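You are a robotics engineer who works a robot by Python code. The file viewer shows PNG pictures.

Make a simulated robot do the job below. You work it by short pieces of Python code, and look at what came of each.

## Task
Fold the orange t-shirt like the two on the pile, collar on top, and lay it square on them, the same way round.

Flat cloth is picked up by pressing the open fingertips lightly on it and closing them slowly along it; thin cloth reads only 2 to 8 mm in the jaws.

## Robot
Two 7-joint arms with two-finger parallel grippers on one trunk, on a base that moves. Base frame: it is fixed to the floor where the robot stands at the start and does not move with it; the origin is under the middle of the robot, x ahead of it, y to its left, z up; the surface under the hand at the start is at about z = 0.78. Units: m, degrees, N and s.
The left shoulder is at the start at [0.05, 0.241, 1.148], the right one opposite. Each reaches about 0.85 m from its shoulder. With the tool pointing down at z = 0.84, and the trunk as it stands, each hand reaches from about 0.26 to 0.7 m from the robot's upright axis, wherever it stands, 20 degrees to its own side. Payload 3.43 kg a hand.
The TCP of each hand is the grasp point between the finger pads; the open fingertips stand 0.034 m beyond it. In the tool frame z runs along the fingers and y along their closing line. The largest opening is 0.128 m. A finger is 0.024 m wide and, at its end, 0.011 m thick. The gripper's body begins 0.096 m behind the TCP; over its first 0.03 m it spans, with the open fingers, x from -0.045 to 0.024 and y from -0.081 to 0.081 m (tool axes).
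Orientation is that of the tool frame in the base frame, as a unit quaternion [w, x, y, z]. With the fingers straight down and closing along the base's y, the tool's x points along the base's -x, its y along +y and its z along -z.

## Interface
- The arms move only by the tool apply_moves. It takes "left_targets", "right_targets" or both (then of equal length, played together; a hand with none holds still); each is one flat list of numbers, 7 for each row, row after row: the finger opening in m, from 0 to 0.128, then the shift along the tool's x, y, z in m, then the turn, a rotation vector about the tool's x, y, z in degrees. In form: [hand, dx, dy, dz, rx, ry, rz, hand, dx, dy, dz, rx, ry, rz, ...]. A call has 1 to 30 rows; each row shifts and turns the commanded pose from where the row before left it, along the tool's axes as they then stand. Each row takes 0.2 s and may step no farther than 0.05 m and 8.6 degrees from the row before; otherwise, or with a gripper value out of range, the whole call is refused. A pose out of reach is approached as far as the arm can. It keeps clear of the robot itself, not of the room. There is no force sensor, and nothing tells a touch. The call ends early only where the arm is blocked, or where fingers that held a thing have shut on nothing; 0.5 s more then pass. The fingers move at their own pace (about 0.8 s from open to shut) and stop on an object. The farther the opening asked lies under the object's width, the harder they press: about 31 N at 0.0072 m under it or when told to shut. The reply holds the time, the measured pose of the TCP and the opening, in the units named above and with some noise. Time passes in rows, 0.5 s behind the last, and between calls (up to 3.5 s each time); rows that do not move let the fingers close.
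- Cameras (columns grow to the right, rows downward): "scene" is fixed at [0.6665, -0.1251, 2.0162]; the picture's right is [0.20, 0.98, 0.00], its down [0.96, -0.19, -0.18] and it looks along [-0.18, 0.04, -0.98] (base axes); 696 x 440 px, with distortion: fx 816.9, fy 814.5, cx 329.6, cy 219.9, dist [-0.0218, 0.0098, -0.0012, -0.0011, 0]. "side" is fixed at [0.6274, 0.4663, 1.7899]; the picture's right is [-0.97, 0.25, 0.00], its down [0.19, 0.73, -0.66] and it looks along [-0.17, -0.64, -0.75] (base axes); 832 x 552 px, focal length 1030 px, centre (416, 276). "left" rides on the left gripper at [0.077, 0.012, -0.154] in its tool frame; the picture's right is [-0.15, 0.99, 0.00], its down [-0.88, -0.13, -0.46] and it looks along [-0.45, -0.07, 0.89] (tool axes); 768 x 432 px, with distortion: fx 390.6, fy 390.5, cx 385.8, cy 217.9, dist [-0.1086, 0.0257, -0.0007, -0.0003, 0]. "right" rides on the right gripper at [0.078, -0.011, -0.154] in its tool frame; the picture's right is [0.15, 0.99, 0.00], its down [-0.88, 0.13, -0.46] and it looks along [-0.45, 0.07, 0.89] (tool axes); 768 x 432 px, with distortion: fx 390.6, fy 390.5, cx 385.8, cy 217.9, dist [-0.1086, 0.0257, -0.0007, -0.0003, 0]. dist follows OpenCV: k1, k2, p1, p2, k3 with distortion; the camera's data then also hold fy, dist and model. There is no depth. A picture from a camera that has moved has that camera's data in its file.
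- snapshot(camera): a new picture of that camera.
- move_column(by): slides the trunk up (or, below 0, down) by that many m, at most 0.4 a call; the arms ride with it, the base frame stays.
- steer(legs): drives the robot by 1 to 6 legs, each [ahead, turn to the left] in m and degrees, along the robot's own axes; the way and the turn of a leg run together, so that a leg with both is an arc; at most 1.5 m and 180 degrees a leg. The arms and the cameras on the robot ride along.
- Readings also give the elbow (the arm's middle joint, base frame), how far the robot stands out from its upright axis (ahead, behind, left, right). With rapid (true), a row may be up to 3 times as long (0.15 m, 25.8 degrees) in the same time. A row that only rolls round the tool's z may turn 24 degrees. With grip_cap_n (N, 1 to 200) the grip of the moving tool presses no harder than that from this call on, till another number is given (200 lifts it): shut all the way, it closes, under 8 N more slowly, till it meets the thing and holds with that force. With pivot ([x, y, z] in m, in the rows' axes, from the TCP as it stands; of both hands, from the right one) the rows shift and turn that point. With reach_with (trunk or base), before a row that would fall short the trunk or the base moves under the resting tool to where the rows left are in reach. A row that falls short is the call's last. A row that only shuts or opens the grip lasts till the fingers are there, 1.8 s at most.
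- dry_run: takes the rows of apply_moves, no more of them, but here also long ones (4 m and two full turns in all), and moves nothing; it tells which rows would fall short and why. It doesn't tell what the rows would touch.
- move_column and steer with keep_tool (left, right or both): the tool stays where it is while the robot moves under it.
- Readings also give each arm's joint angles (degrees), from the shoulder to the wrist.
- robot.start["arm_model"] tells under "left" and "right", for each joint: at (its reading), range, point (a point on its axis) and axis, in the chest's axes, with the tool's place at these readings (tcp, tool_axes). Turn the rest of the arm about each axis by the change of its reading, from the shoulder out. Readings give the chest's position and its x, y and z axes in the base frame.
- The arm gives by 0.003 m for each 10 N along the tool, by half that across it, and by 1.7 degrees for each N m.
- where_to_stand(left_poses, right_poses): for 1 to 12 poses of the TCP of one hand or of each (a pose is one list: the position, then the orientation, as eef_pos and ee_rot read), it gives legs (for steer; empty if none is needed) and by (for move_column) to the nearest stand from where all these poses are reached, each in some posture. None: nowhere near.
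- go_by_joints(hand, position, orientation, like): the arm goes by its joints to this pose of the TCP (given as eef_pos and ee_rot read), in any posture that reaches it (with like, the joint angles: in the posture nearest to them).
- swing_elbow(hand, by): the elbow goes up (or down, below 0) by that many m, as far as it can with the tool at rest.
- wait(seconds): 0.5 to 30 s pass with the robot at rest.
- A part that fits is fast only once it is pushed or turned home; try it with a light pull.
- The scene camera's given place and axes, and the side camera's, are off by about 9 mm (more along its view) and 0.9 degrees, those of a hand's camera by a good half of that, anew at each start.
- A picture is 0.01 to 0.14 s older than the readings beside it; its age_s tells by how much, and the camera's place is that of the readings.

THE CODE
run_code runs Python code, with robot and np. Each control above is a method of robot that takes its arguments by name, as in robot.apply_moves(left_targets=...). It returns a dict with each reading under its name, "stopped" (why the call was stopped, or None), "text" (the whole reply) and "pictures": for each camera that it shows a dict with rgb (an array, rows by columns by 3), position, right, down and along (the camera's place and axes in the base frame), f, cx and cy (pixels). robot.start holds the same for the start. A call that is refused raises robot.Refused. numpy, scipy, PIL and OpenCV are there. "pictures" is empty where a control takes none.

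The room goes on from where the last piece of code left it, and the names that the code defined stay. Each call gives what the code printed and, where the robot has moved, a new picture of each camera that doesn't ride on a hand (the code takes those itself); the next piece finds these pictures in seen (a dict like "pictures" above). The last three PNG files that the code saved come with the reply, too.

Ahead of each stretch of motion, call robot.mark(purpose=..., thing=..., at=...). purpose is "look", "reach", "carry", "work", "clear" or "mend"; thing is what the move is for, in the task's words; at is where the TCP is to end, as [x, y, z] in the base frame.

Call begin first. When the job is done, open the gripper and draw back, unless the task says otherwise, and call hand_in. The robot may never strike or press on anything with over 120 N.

Request:
begin()

```text
The code runs in /workdir/runs/start0.
t: 0.0
left_eef_pos: [0.3719, 0.0329, 1.1149]
left_ee_rot: [0.002, -0.001, 1.0, 0.0]
left_finger_gap: 0.128
left_joint angles: [118.4, 18.8, -85.4, 97.2, -61.4, 99.4, -97.9]
left_elbow: [0.313, 0.322, 1.292]
right_eef_pos: [0.4501, -0.4116, 1.0381]
right_ee_rot: [0.0, -0.001, 1.0, 0.0]
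right_finger_gap: 0.128
right_joint angles: [90.1, -19.6, 66.9, 91.9, 89.1, 113.1, 107.4]
right_elbow: [0.348, -0.155, 1.156]
trunk travel left (down, up): [-0.319, 0.082]
robot x, y, heading: [-0.0007, -0.0015, -0.0]
stands out: [0.5, 0.28, 0.38, 0.49]
chest position: [-0.0, -0.0, 1.1478]
chest axes: [[1.0, 0.0, 0.0], [0.0, 1.0, 0.0], [0.0, 0.0, 1.0]]
at 0 s; pictures: scene, side
```

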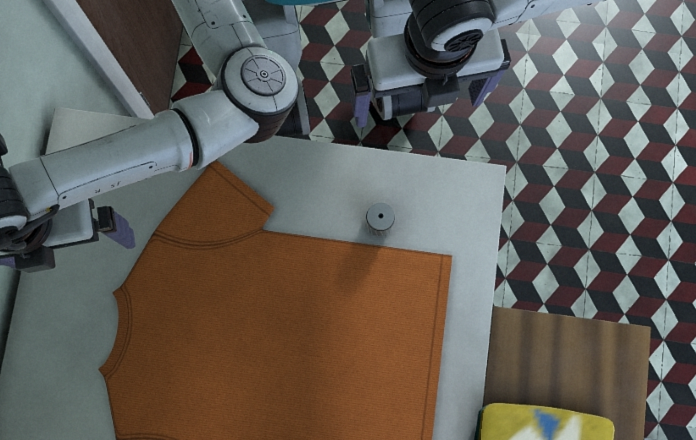

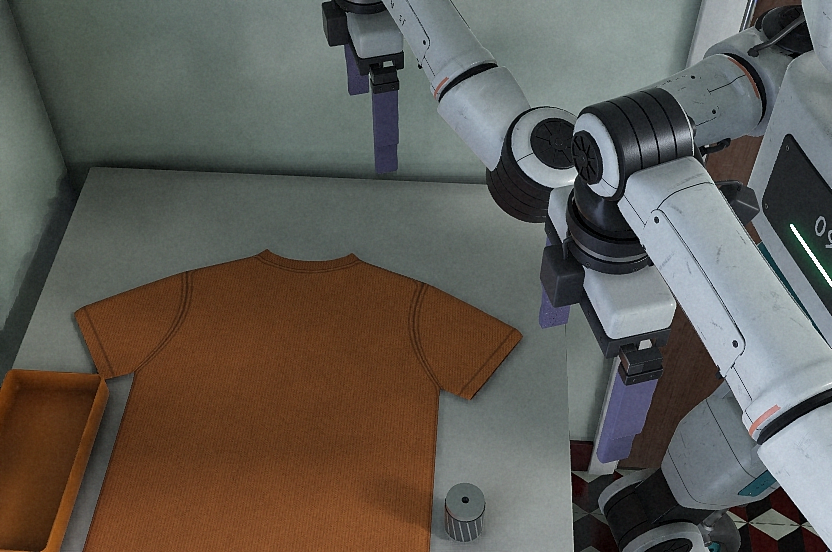

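```python
from PIL import Image
import cv2, json
print(robot.start.keys())
for k,v in robot.start.items():
    if k not in ('pictures','text'): print(k, v)
P={}
for c in ['scene','side','left','right']:
    r=robot.snapshot(camera=c)
    p=r['pictures'][c]
    P[c]=p
    print(c,{k:v for k,v in p.items() if k!='rgb'})
Image.fromarray(P['left']['rgb']).save('l.png')
Image.fromarray(P['right']['rgb']).save('r.png')
Image.fromarray(P['scene']['rgb']).resize((1392,880),Image.LANCZOS).save('s.png')
```

```text
dict_keys(['stopped', 'text', 't', 'left_eef_pos', 'left_ee_rot', 'left_finger_gap', 'left_joint angles', 'left_elbow', 'right_eef_pos', 'right_ee_rot', 'right_finger_gap', 'right_joint angles', 'right_elbow', 'trunk travel left (down, up)', 'robot x, y, heading', 'stands out', 'chest position', 'chest axes', 'pictures', 'arm_model'])
stopped None
t 0.0
left_eef_pos [0.3719, 0.0329, 1.1149]
left_ee_rot [0.002, -0.001, 1.0, 0.0]
left_finger_gap 0.128
left_joint angles [118.4, 18.8, -85.4, 97.2, -61.4, 99.4, -97.9]
left_elbow [0.313, 0.322, 1.292]
right_eef_pos [0.4501, -0.4116, 1.0381]
right_ee_rot [0.0, -0.001, 1.0, 0.0]
right_finger_gap 0.128
right_joint angles [90.1, -19.6, 66.9, 91.9, 89.1, 113.1, 107.4]
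right_elbow [0.348, -0.155, 1.156]
trunk travel left (down, up) [-0.319, 0.082]
robot x, y, heading [-0.0007, -0.0015, -0.0]
stands out [0.5, 0.28, 0.38, 0.49]
chest position [-0.0, -0.0, 1.1478]
chest axes [[1.0, 0.0, 0.0], [0.0, 1.0, 0.0], [0.0, 0.0, 1.0]]
arm_model {'left': {'at': [118.39, 18.78, -85.36, 97.25, -61.38, 99.44, -97.93], 'range': [[-66.0, 170.0], [-23.0, 147.0], [-147.0, 147.0], [2.0, 144.0], [-164.0, 164.0], [-115.0, 115.0], [-172.0, 172.0]], 'point': [[0.05, 0.1767, 0.0], [0.05, 0.2411, 0.0], [0.1275, 0.2711, 0.0419], [0.3131, 0.3221, 0.144], [0.3433, 0.2323, 0.1694], [0.3712, 0.0331, 0.2031], [0.3714, 0.033, 0.1481]], 'axis': [[0.0, -1.0, 0.0], [-0.4755, 0.0, 0.8797], [-0.8329, -0.322, -0.4502], [0.4969, -0.0766, -0.8644], [-0.1368, 0.9767, -0.1652], [0.9903, 0.1391, 0.0028], [-0.0029, 0.0008, 1.0]], 'slides': [False, False, False, False, False, False, False], 'tcp': [0.3719, 0.0329, -0.0329], 'tool_axes': [[-1.0, -0.0012, -0.0029], [-0.0012, 1.0, -0.0008], [0.0029, -0.0008, -1.0]]}, 'right': {'at': [90.05, -19.59, 66.87, 91.93, 89.12, 113.14, 107.39], 'range': [[-66.0, 170.0], [-23.0, 147.0], [-147.0, 147.0], [2.0, 144.0], [-164.0, 164.0], [-115.0, 115.0], [-172.0, 172.0]], 'point': [[0.05, -0.1768, 0.0], [0.05, -0.2412, 0.0], [0.1376, -0.21, 0.0001], [0.3482, -0.1545, 0.0081], [0.3938, -0.2326, 0.0461], [0.4501, -0.4116, 0.1263], [0.4501, -0.4116, 0.0713]], 'axis': [[0.0, -1.0, 0.0], [0.0009, 0.0, -1.0], [0.9421, 0.3353, 0.0008], [0.1325, -0.3701, -0.9195], [0.2761, -0.8772, 0.3929], [0.9539, 0.3002, -0.0001], [-0.0001, 0.0001, -1.0]], 'slides': [False, False, False, False, False, False, False], 'tcp': [0.4501, -0.4116, -0.1097], 'tool_axes': [[-1.0, -0.0015, 0.0001], [-0.0015, 1.0, 0.0001], [-0.0001, 0.0001, -1.0]]}}
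scene {'position': array([ 0.6665, -0.1251,  2.0162]), 'right': array([0.1956, 0.9807, 0.    ]), 'down': array([ 0.964 , -0.1923, -0.1835]), 'along': array([-0.18  ,  0.0359, -0.983 ]), 'f': 816.9, 'cx': 329.6, 'cy': 219.9, 'fy': 814.5, 'dist': array([-0.0218,  0.0098, -0.0012, -0.0011,  0.    ]), 'model': 'radial', 'age_s': 0.094}
side {'position': array([0.6274, 0.4663, 1.7899]), 'right': array([-0.9682,  0.2503,  0.    ]), 'down': array([ 0.1875,  0.7254, -0.6623]), 'along': array([-0.1658, -0.6412, -0.7492]), 'f': 1030.0, 'cx': 416.0, 'cy': 276.0, 'age_s': 0.097}
left {'position': array([0.2928, 0.0437, 1.2694]), 'right': array([ 1.464e-01,  9.892e-01, -2.000e-04]), 'down': array([ 0.879 , -0.1301,  0.4588]), 'along': array([ 0.4539, -0.0673, -0.8886]), 'f': 390.6, 'cx': 385.8, 'cy': 217.9, 'fy': 390.5, 'dist': array([-0.1086,  0.0257, -0.0007, -0.0003,  0.    ]), 'model': 'radial', 'age_s': 0.117}
right {'position': array([ 0.3726, -0.4236,  1.1922]), 'right': array([-1.466e-01,  9.892e-01, -1.000e-04]), 'down': array([0.8802, 0.1306, 0.4564]), 'along': array([ 0.4514,  0.0668, -0.8898]), 'f': 390.6, 'cx': 385.8, 'cy': 217.9, 'fy': 390.5, 'dist': array([-0.1086,  0.0257, -0.0007, -0.0003,  0.    ]), 'model': 'radial', 'age_s': 0.104}
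at 0 s; pictures: l.png, r.png, s.png
```

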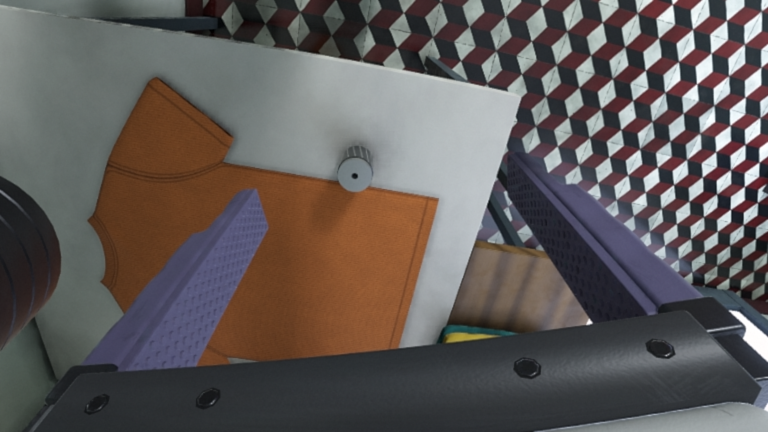

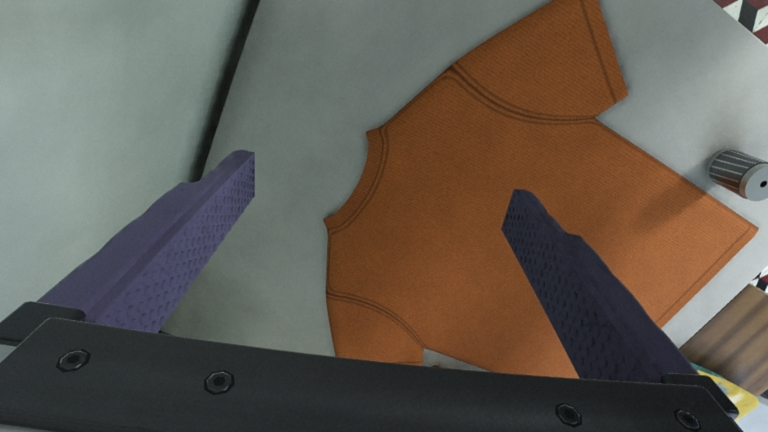

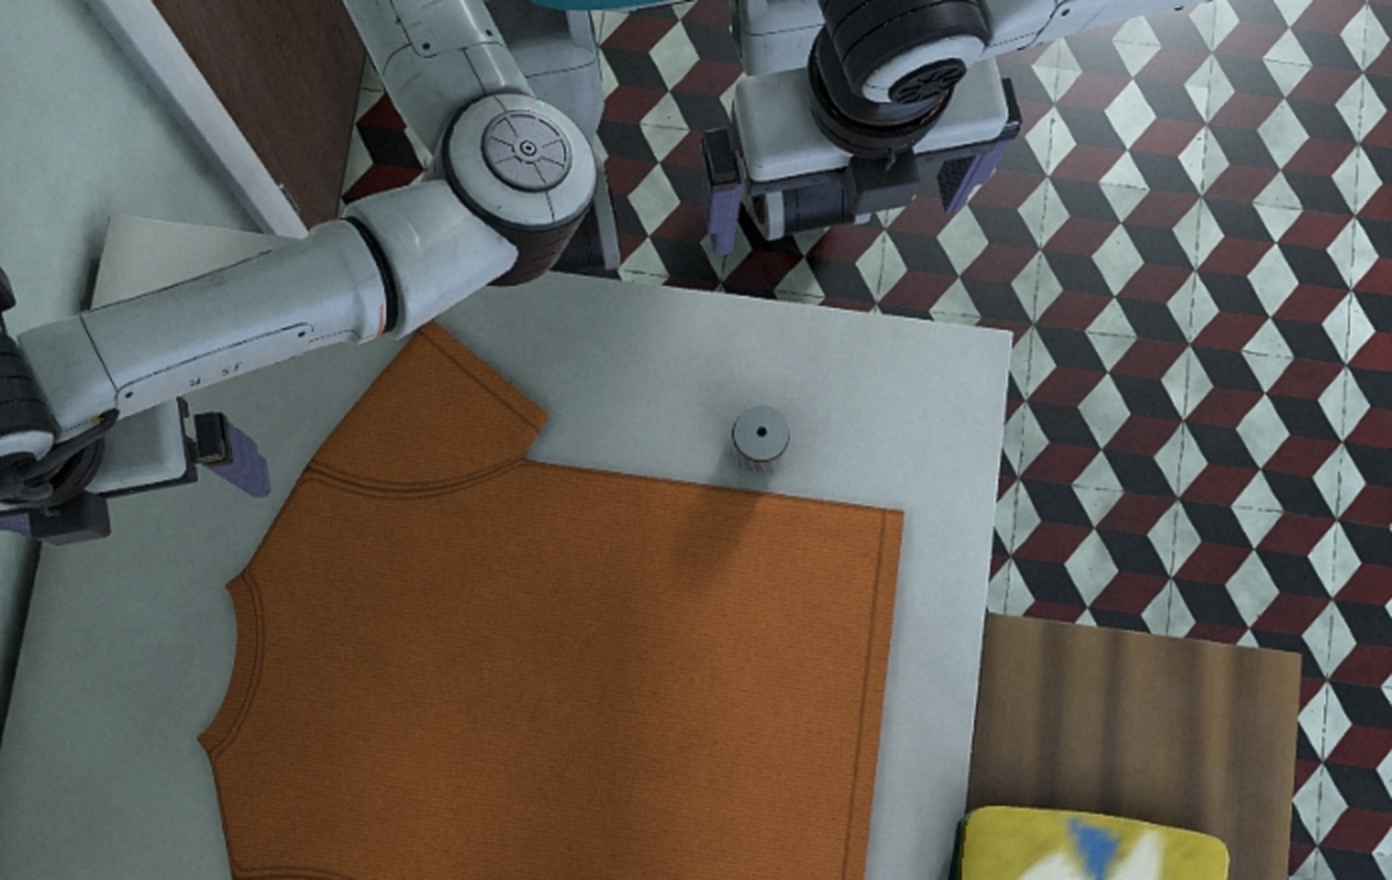

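```python
def KD(p):
    K=np.array([[p['f'],0,p['cx']],[0,p.get('fy',p['f']),p['cy']],[0,0,1.]])
    D=np.array(p.get('dist',np.zeros(5)),float)
    return K,D
def Rc(p):
    R=np.array([p['right'],p['down'],p['along']],float)
    u,s,vt=np.linalg.svd(R); return u@vt
def proj(p,X):
    X=np.asarray(X,float); sh=X.shape[:-1]
    Xc=(X.reshape(-1,3)-p['position'])@Rc(p).T
    K,D=KD(p)
    x=Xc[:,0]/Xc[:,2]; y=Xc[:,1]/Xc[:,2]; r2=x*x+y*y
    k=1+D[0]*r2+D[1]*r2**2+D[4]*r2**3
    xd=x*k+2*D[2]*x*y+D[3]*(r2+2*x*x); yd=y*k+D[2]*(r2+2*y*y)+2*D[3]*x*y
    uv=np.stack([K[0,0]*xd+K[0,2],K[1,1]*yd+K[1,2]],-1)
    uv[(Xc[:,2]<=0.01)|(r2>3)]=-1e4
    return uv.reshape(sh+(2,))
def ray(p,uv):
    K,D=KD(p)
    n=cv2.undistortPointsIter(np.array(uv,float).reshape(-1,1,2),K,D,None,None,(3,50,1e-9)).reshape(-1,2)
    d=np.c_[n,np.ones(len(n))]@Rc(p)
    return d/np.linalg.norm(d,axis=1,keepdims=True)
def onz(p,uv,z):
    d=ray(p,uv); t=(z-p['position'][2])/d[:,2]
    return p['position']+d*t[:,None]
def tri(obs):
    A=np.zeros((3,3));b=np.zeros(3)
    for p,uv in obs:
        d=ray(p,uv)[0];M=np.eye(3)-np.outer(d,d);A+=M;b+=M@p['position']
    X=np.linalg.solve(A,b)
    return X,[np.round(proj(p,X)-np.array(uv),1) for p,uv in obs]
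def ortho(p,z,xr=(0.2,1.3),yr=(-0.8,0.6),s=800,grid=0.1):
    # image: up = +x, left = +y
    H=int((xr[1]-xr[0])*s);W=int((yr[1]-yr[0])*s)
    xs=xr[1]-np.arange(H)/s; ys=yr[1]-np.arange(W)/s
    X=np.stack(np.broadcast_arrays(xs[:,None],ys[None,:],np.full((1,1),z)),-1)
    uv=proj(p,X).astype(np.float32)
    im=cv2.remap(p['rgb'],uv[...,0],uv[...,1],cv2.INTER_CUBIC)
    im=np.ascontiguousarray(im)
    if grid:
        ov=im.copy()
        for x in np.arange(np.ceil(xr[0]/grid)*grid,xr[1],grid):
            r=int(round((xr[1]-x)*s));cv2.line(ov,(0,r),(W,r),(0,255,255),1);cv2.putText(im,'%.2f'%x,(2,r-2),0,0.45,(255,255,0),1);cv2.putText(ov,'%.2f'%x,(2,r-2),0,0.45,(255,255,0),1)
        for y in np.arange(np.ceil(yr[0]/grid)*grid,yr[1],grid):
            c=int(round((yr[1]-y)*s));cv2.line(ov,(c,0),(c,H),(0,255,255),1);cv2.putText(im,'%.2f'%y,(c+2,12),0,0.45,(255,255,0),1);cv2.putText(ov,'%.2f'%y,(c+2,12),0,0.45,(255,255,0),1)
        im=cv2.addWeighted(im,0.7,ov,0.3,0)
    return im
def save(n,im): Image.fromarray(im).save(n)
P0=dict(P)
save('o1.png',ortho(P['scene'],0.78))
save('o2.png',ortho(P['side'],0.78))
save('o3.png',ortho(P['left'],0.78))
```

```text
at 0 s; pictures: o1.png, o2.png, o3.png
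```

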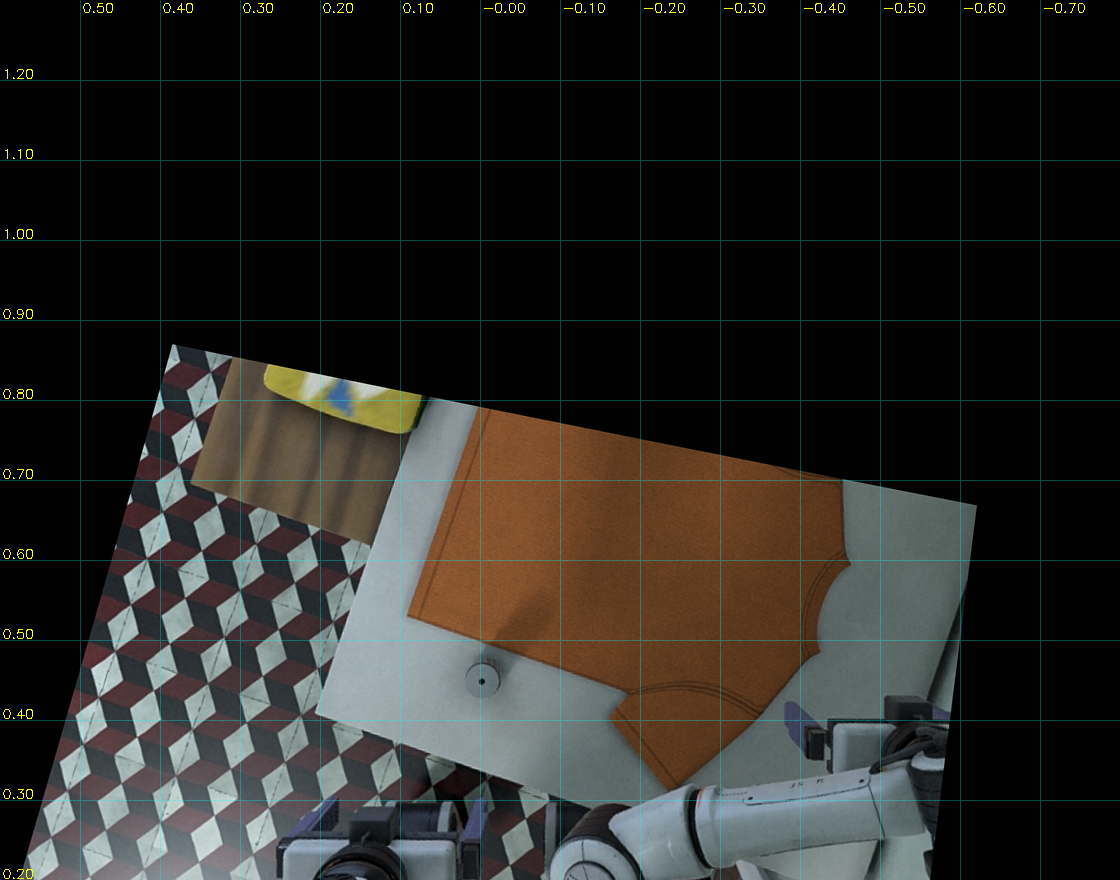

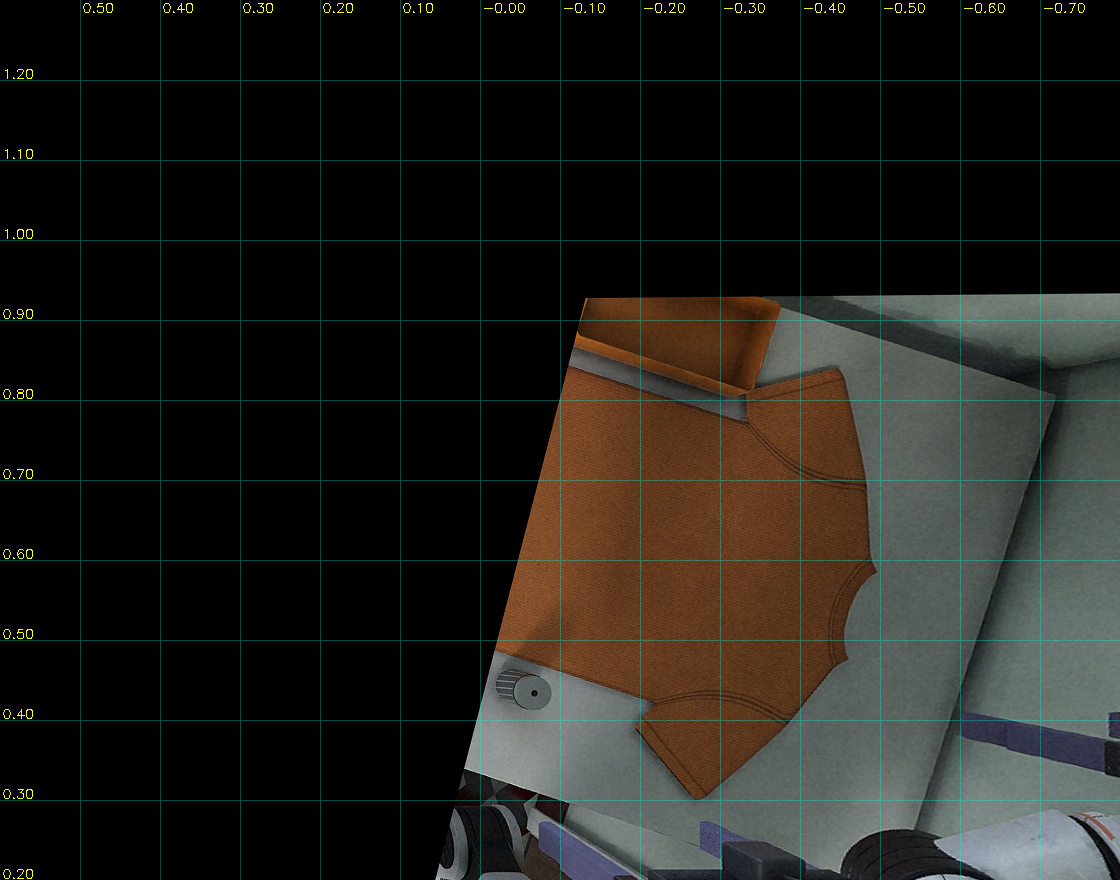

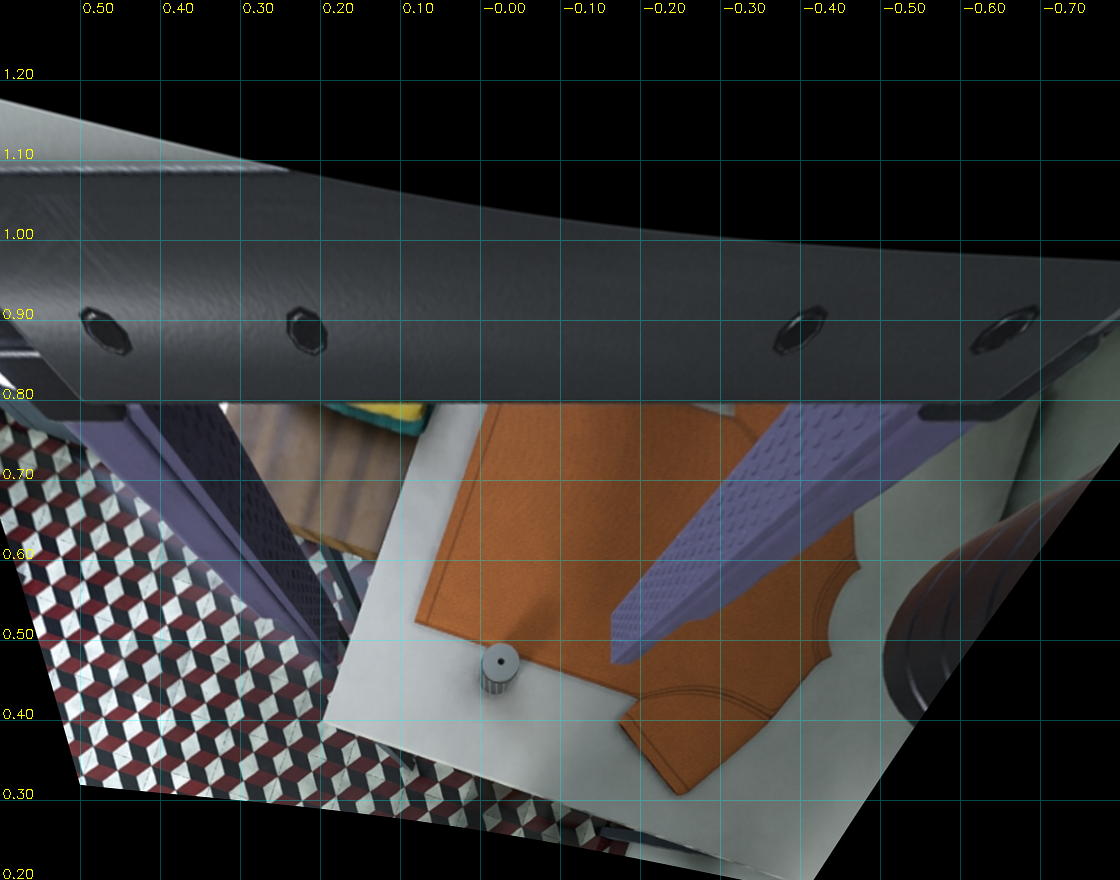

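```python
def crop(p,x0,y0,x1,y1,s=3,gamma=0.75):
    im=p['rgb'][y0:y1,x0:x1]
    im=cv2.resize(im,None,fx=s,fy=s,interpolation=cv2.INTER_CUBIC)
    return (255*(im/255.)**gamma).astype(np.uint8)
save('c1.png',crop(P['scene'],130,0,560,200,3))
save('c2.png',crop(P['left'],80,0,620,360,2.5))
save('c3.png',crop(P['side'],480,150,832,552,3))
```

```text
at 0 s; pictures: c1.png, c2.png, c3.png
```

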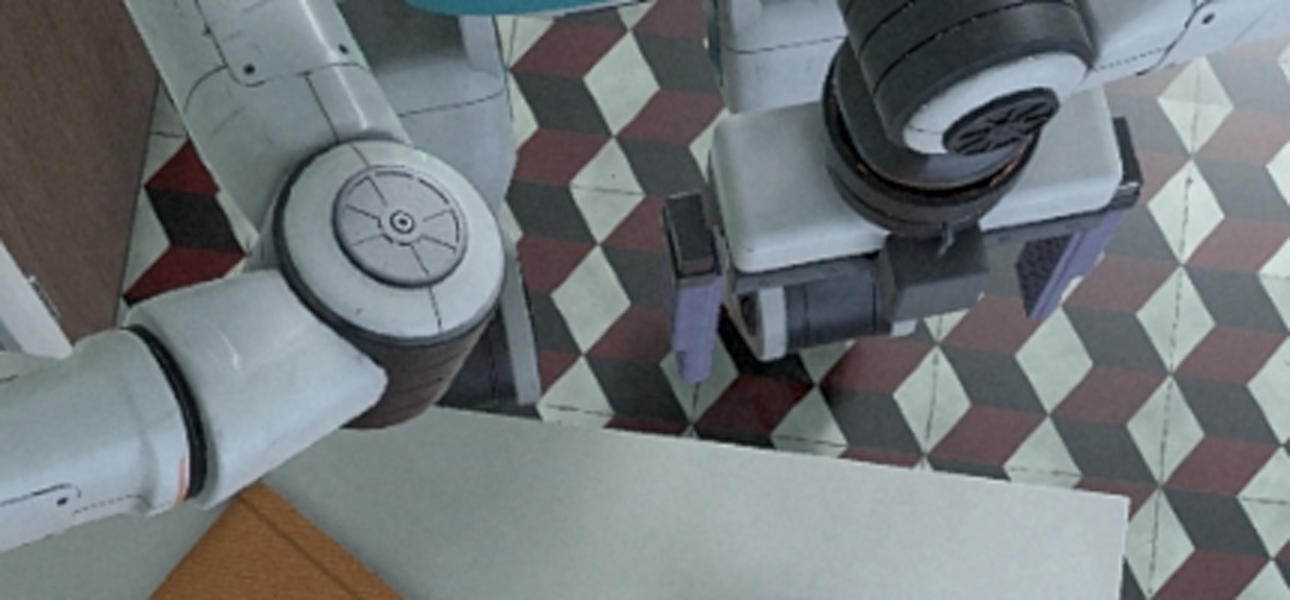

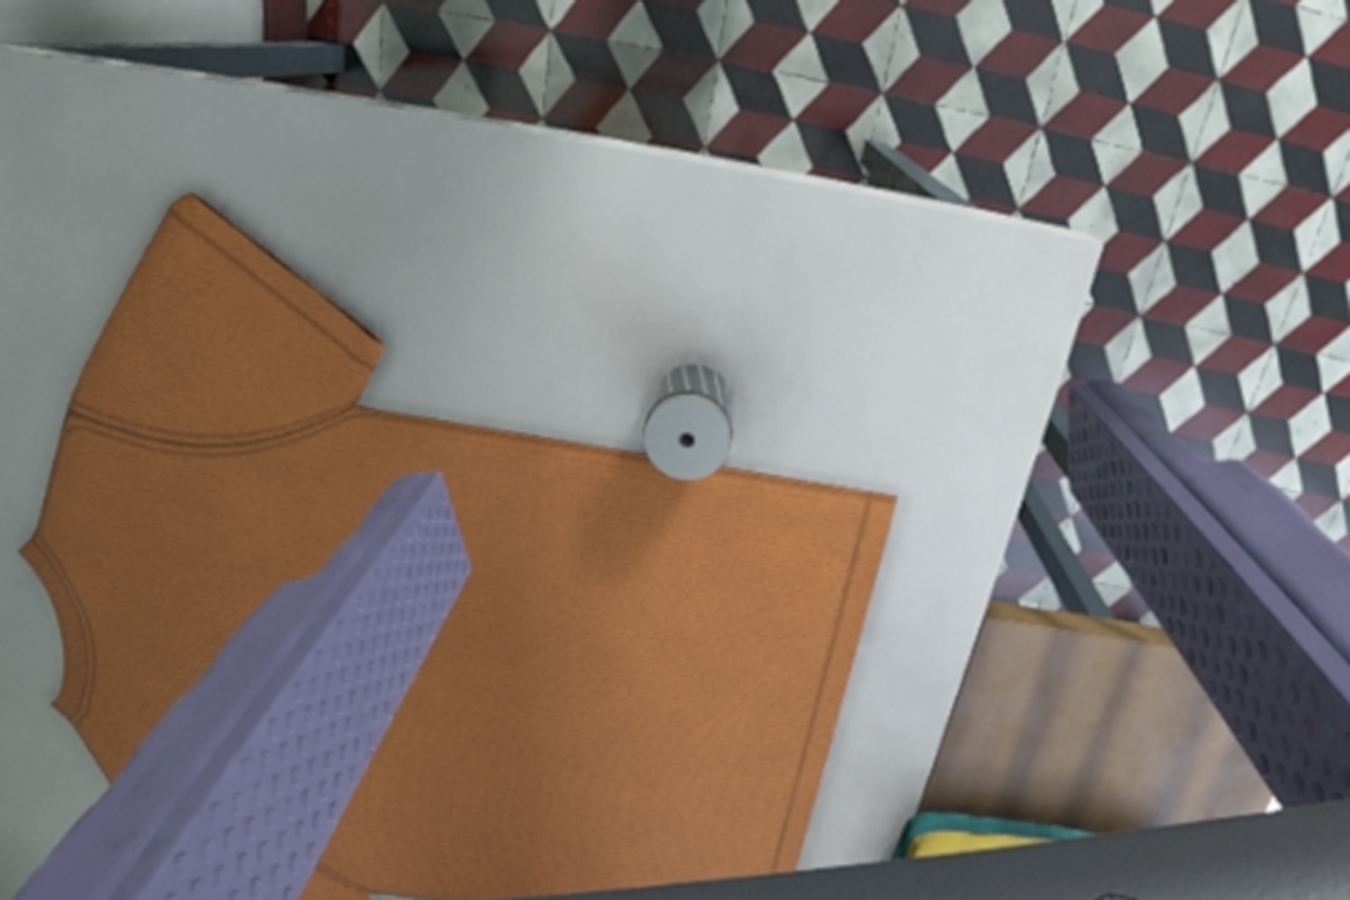

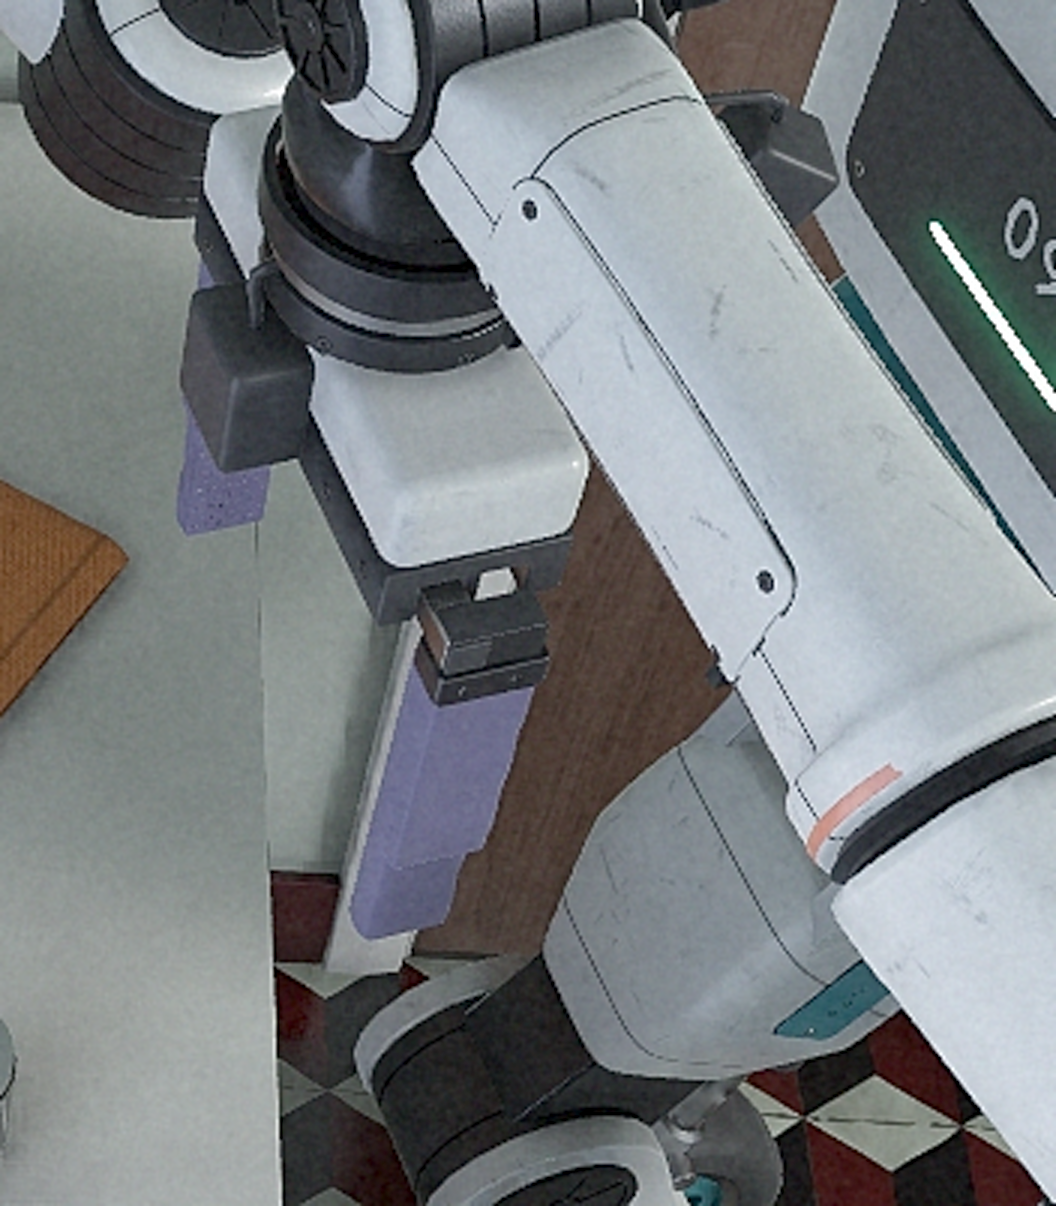

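```python
save('c1.png',crop(P['scene'],0,130,350,440,4))
save('c2.png',crop(P['side'],50,220,560,552,2.8))
save('c3.png',crop(P['right'],280,0,768,400,2.8))
sc,sd,L,R_=P['scene'],P['side'],P['left'],P['right']
print('cyl top',tri([(sc,(380.5,216)),(sd,(465.5,499.5)),(L,(354.5,175.8)),(R_,(763,184))]))
print('armpit',tri([(sc,(263,230)),(sd,(440,390)),(L,(223,162)),(R_,(596,119))]))
print('cuff',tri([(sc,(274.5,207)),(sd,(470,400)),(L,(233.5,137.5)),(R_,(628,95))]))
print('neck',tri([(sc,(113.5,292)),(sd,(353.5,254)),(L,(88,220)),(R_,(366,132))]))
print('hem',tri([(sc,(452,256)),(L,(438.5,198)),(R_,(759,229))]))
print('tab corner',tri([(sc,(506,165.5)),(L,(521,95))]))
print('knee R',tri([(sc,(300,125)),(sd,(650,530))]))
for z in (0.3,0.4,0.5,0.6,0.7,0.8,0.9,1.0): print(z,onz(sc,[(385,119),(305,134),(300,4),(300,55)],z).round(3).tolist())
```

```text
cyl top (array([ 0.45210525, -0.01734796,  0.85306837]), [array([-7. , -5.7]), array([-1.4, 10.7]), array([-1. ,  4.5]), array([2.3, 2.7])])
armpit (array([ 0.42879906, -0.191294  ,  0.79704693]), [array([-6.9, -5.3]), array([-0.2,  9.2]), array([-0.7,  4.6]), array([1.9, 2.6])])
cuff (array([ 0.39880414, -0.16719968,  0.79939306]), [array([-6.5, -4.6]), array([0.5, 9.4]), array([-1.6,  4.6]), array([2.4, 2.6])])
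neck (array([ 0.48008244, -0.42672624,  0.79709819]), [array([-6. , -4.2]), array([0.3, 8.3]), array([-1.9,  3.9]), array([1.5, 2.2])])
hem (array([0.52617167, 0.08865031, 0.78348231]), [array([-3. , -3.5]), array([4.7, 2.7]), array([-4. ,  0.4])])
tab corner (array([0.40388406, 0.21050273, 0.7515387 ]), [array([-2.5,  0.9]), array([ 3.2, -0.5])])
knee R (array([ 0.18594733, -0.08745904,  0.54317493]), [array([ -0.8, -11.3]), array([-15.7,   4. ])])
0.3 [[0.155, 0.101, 0.3], [0.154, -0.078, 0.3], [-0.147, -0.031, 0.3], [-0.027, -0.054, 0.3]]
0.4 [[0.185, 0.087, 0.4], [0.184, -0.08, 0.4], [-0.099, -0.036, 0.4], [0.013, -0.058, 0.4]]
0.5 [[0.215, 0.074, 0.5], [0.214, -0.083, 0.5], [-0.052, -0.042, 0.5], [0.054, -0.062, 0.5]]
0.6 [[0.245, 0.061, 0.6], [0.244, -0.086, 0.6], [-0.005, -0.047, 0.6], [0.094, -0.066, 0.6]]
0.7 [[0.274, 0.048, 0.7], [0.274, -0.089, 0.7], [0.043, -0.053, 0.7], [0.135, -0.07, 0.7]]
0.8 [[0.304, 0.035, 0.8], [0.304, -0.091, 0.8], [0.09, -0.058, 0.8], [0.175, -0.075, 0.8]]
0.9 [[0.334, 0.022, 0.9], [0.333, -0.094, 0.9], [0.138, -0.064, 0.9], [0.215, -0.079, 0.9]]
1.0 [[0.364, 0.009, 1.0], [0.363, -0.097, 1.0], [0.185, -0.069, 1.0], [0.256, -0.083, 1.0]]
at 0 s; pictures: c1.png, c2.png, c3.png
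```

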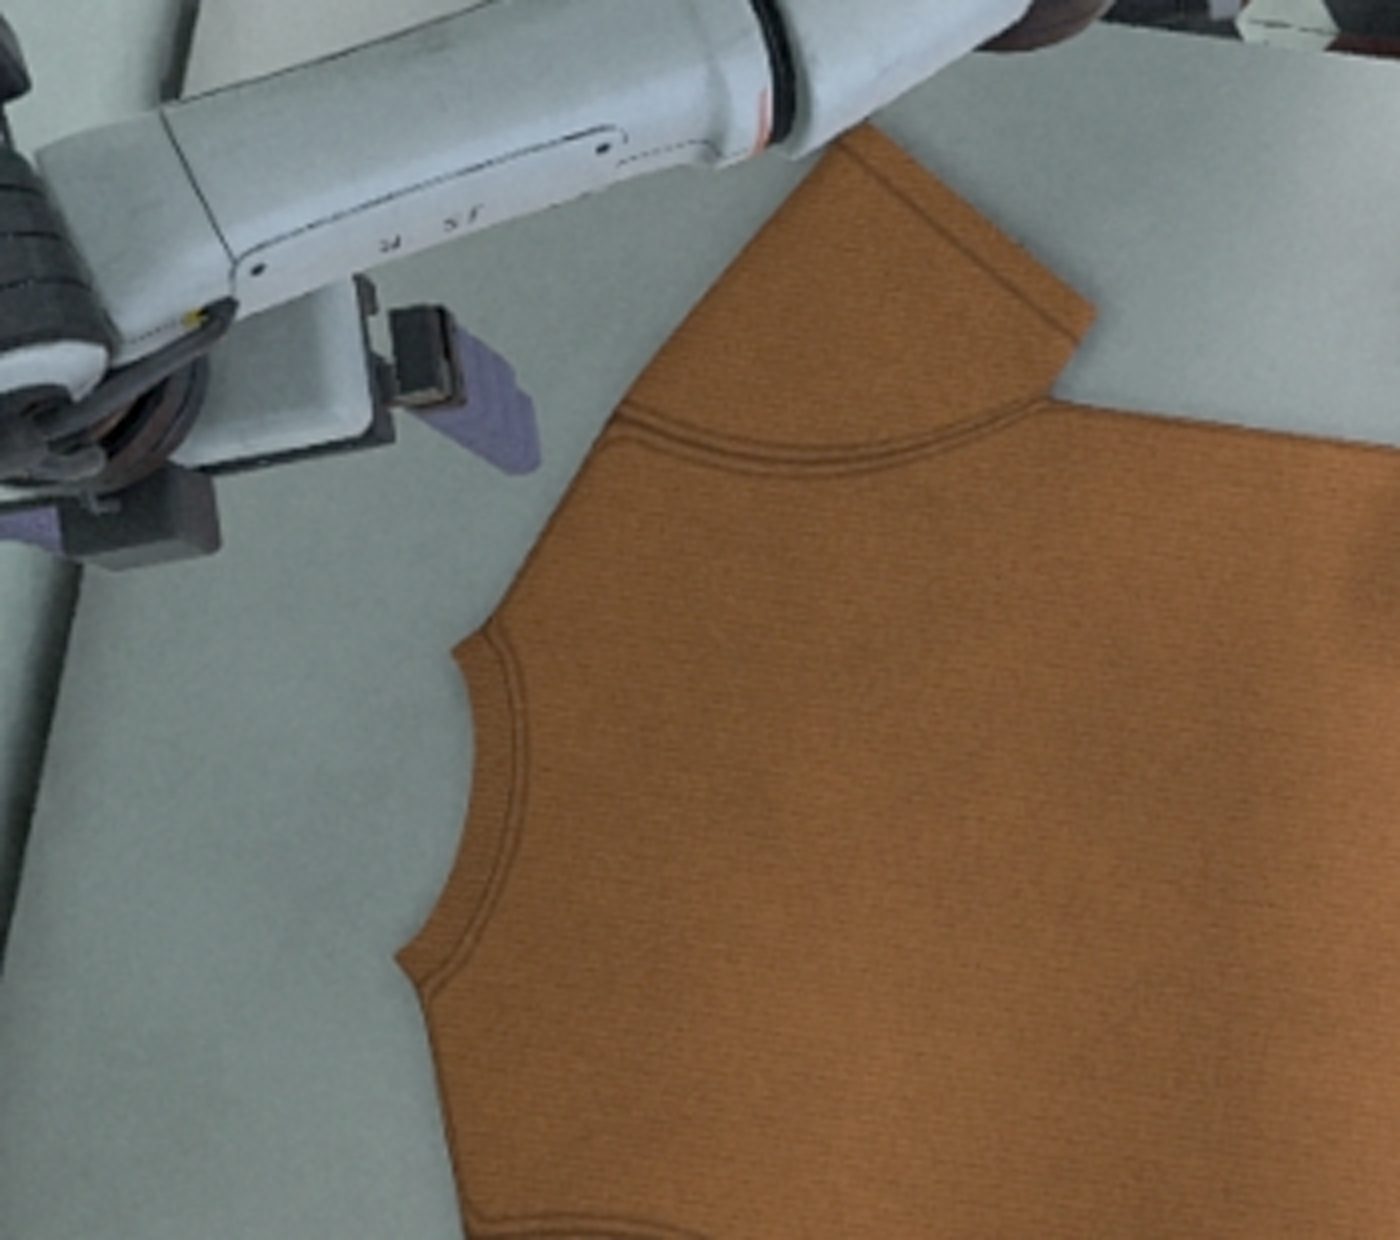

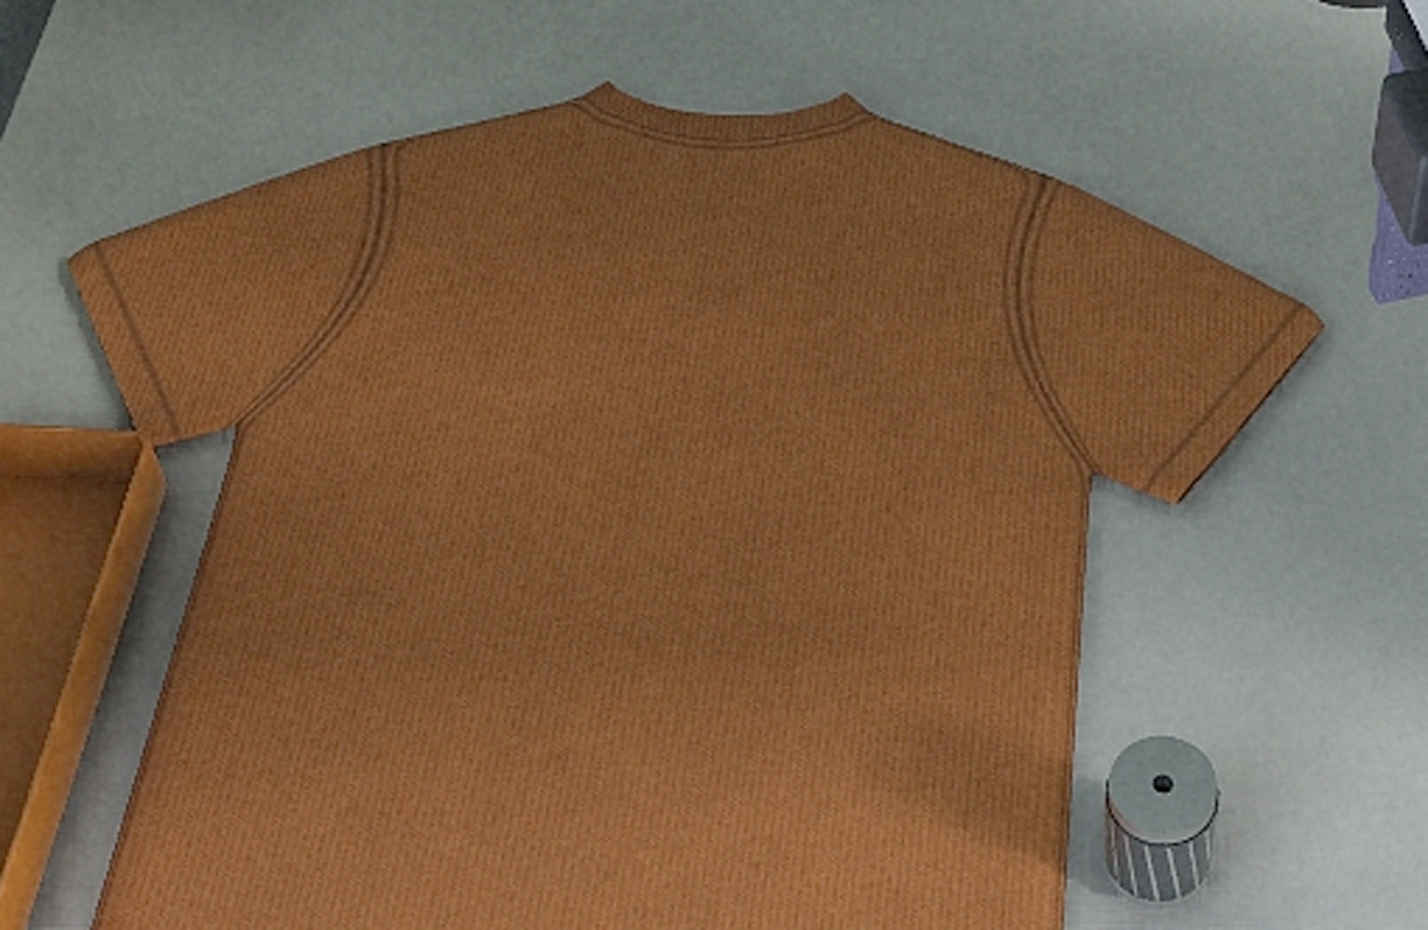

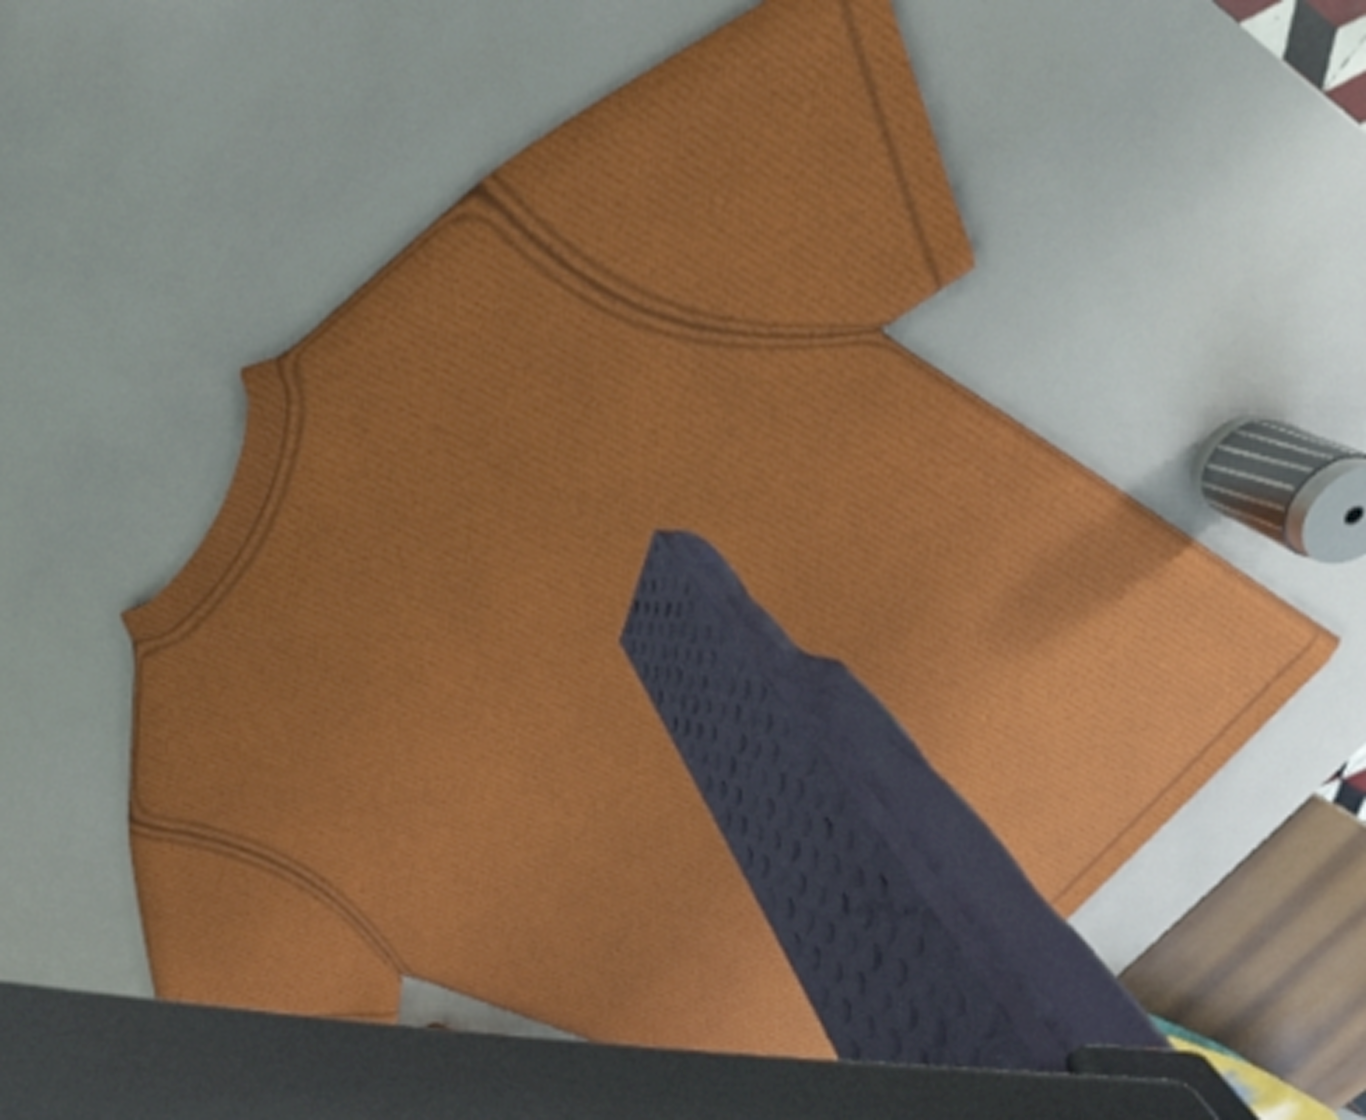

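```python
from scipy.spatial.transform import Rotation as Rot, Slerp
from scipy.optimize import least_squares
def q2R(q): return Rot.from_quat([q[1],q[2],q[3],q[0]]).as_matrix()
def R2q(R):
    q=Rot.from_matrix(R).as_quat(); return [q[3],q[0],q[1],q[2]]
D0=np.diag([-1.,1,-1])
def Rz(a): return Rot.from_euler('z',a,degrees=True).as_matrix()
def Ry(a): return Rot.from_euler('y',a,degrees=True).as_matrix()
def Rx(a): return Rot.from_euler('x',a,degrees=True).as_matrix()
def ori(yaw,tilt=0,roll=0): return Rz(yaw)@Ry(-tilt)@Rx(roll)@D0
last=dict(robot.start)
CMD={}
def sync(r,hands=('left','right')):
    for h in hands:
        g=CMD[h][2] if h in CMD else r[h+'_finger_gap']
        CMD[h]=(np.array(r[h+'_eef_pos'],float),q2R(r[h+'_ee_rot']),g)
sync(robot.start)
def rows_from(h,poses):
    p,R,g=CMD[h]; out=[]
    for (p2,R2,g2) in poses:
        d=R.T@(p2-p); rv=Rot.from_matrix(R.T@R2).as_rotvec(degrees=True)
        out+= [float(g2)]+[float(a) for a in d]+[float(a) for a in rv]
        p,R=p2,R2
    return out
def ease(n,k=0.6):
    t=np.arange(1,n+1)/n
    return (1-k)*t+k*(0.5-0.5*np.cos(np.pi*t))
def line(a,b,n,k=0.6):
    sl=Slerp([0,1],Rot.from_matrix([a[1],b[1]]))
    return [(a[0]+(b[0]-a[0])*s,sl(min(s,1)).as_matrix(),a[2]+(b[2]-a[2])*s) for s in ease(n,k)]
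def nsteps(a,b,v=0.035,w=6):
    return int(max(2,np.ceil(np.linalg.norm(b[0]-a[0])/v),np.ceil(np.degrees(Rot.from_matrix(a[1].T@b[1]).magnitude())/w)))
def show(r):
    print('t',r['t'],'stopped',r['stopped'],'base',r['robot x, y, heading'],'chest',r['chest position'])
    for h in ('left','right'):
        p=np.array(r[h+'_eef_pos']); e=(p-CMD[h][0])*1000
        ea=Rot.from_matrix(q2R(r[h+'_ee_rot'])@CMD[h][1].T).as_rotvec(degrees=True)
        print(' ',h,p,'err mm',e.round(1),'deg',ea.round(1),'gap',r[h+'_finger_gap'],'q',r[h+'_joint angles'],'elb',r[h+'_elbow'])
def play(left=None,right=None,dry=False,**kw):
    global last
    n=len(left if left is not None else right)
    for i in range(0,n,30):
        a={}
        if left is not None: a['left_targets']=rows_from('left',left[i:i+30])
        if right is not None: a['right_targets']=rows_from('right',right[i:i+30])
        if dry:
            r=robot.dry_run(**a); print(r['text']); return r
        r=robot.apply_moves(**a,**kw); last=r
        if left is not None: CMD['left']=left[i:i+30][-1]
        if right is not None: CMD['right']=right[i:i+30][-1]
        if r['stopped']:
            print(r['text']); break
    show(r); return r
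def snap(c):
    p=robot.snapshot(camera=c)['pictures'][c]; P[c]=p; return p
tgt=(np.array([0.66,0.20,1.06]),ori(-10,22),0.128)
tr=line(CMD['left'],tgt,nsteps(CMD['left'],tgt))
print(len(tr)); r=play(left=tr,dry=True)
```

```text
10
every row is in reach
at 0 s; pictures: scene, side
```

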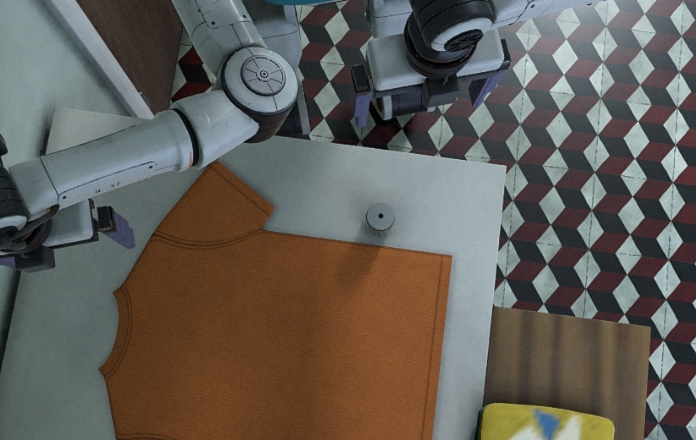

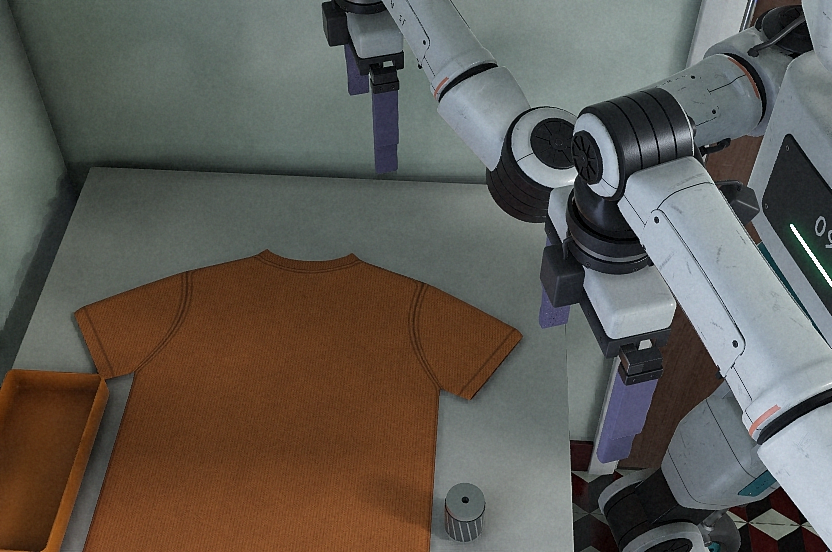

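```python
CAMT={}
for h in ('left','right'):
    p,R,_=CMD[h]; c=P0[h]
    CAMT[h]=(R.T@(c['position']-p),Rc(c)@R)
def camat(h,p,R):
    c=dict(P0[h]); M=CAMT[h][1]@R.T
    c.update(position=p+R@CAMT[h][0],right=M[0],down=M[1],along=M[2]); return c
pts=np.array([[0.76,0.09,0.8],[0.82,0.27,0.8],[1.0,0.01,0.8],[1.06,0.19,0.8],[0.87,-0.04,0.78]])
for t in [([0.66,0.20,1.06],-10,22),([0.68,0.2,1.06],-10,25),([0.7,0.2,1.04],-8,24)]:
    print(t,proj(camat('left',np.array(t[0]),ori(t[1],t[2])),pts).round().tolist())
```

```text
([0.66, 0.2, 1.06], -10, 22) [[309.0, 123.0], [474.0, 119.0], [331.0, 254.0], [447.0, 250.0], [263.0, 201.0]]
([0.68, 0.2, 1.06], -10, 25) [[298.0, 96.0], [470.0, 92.0], [324.0, 233.0], [443.0, 228.0], [252.0, 179.0]]
([0.7, 0.2, 1.04], -8, 24) [[285.0, 94.0], [468.0, 94.0], [310.0, 240.0], [435.0, 238.0], [236.0, 182.0]]
at 0 s; pictures: none, as the robot has not moved
```

```python
tgt=(np.array([0.67,0.19,1.05]),ori(-10,22),0.128)
robot.mark(purpose="look",thing="the two shirts on the pile",at=tgt[0].tolist())
r=play(left=line(CMD['left'],tgt,11))
L1=snap('left')
save('l.png',crop(L1,0,0,768,432,1.8,0.9))
save('c1.png',crop(L1,230,60,560,320,4,0.9))
```

```text
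t 2.7 stopped None base [-0.0007, -0.0015, -0.0] chest [-0.0, -0.0, 1.148]
  left [0.6704 0.1898 1.049 ] err mm [ 0.4 -0.2 -1. ] deg [-0.   0.4  0. ] gap 0.128 q [103.6, 25.6, -91.9, 59.7, -90.3, 79.8, -155.2] elb [0.33, 0.357, 1.215]
  right [ 0.4501 -0.4115  1.0381] err mm [0.  0.1 0. ] deg [0. 0. 0.] gap 0.128 q [90.0, -19.6, 66.9, 92.0, 89.1, 113.1, 107.4] elb [0.348, -0.154, 1.156]
at 3 s; pictures: scene, side, l.png, c1.png
```

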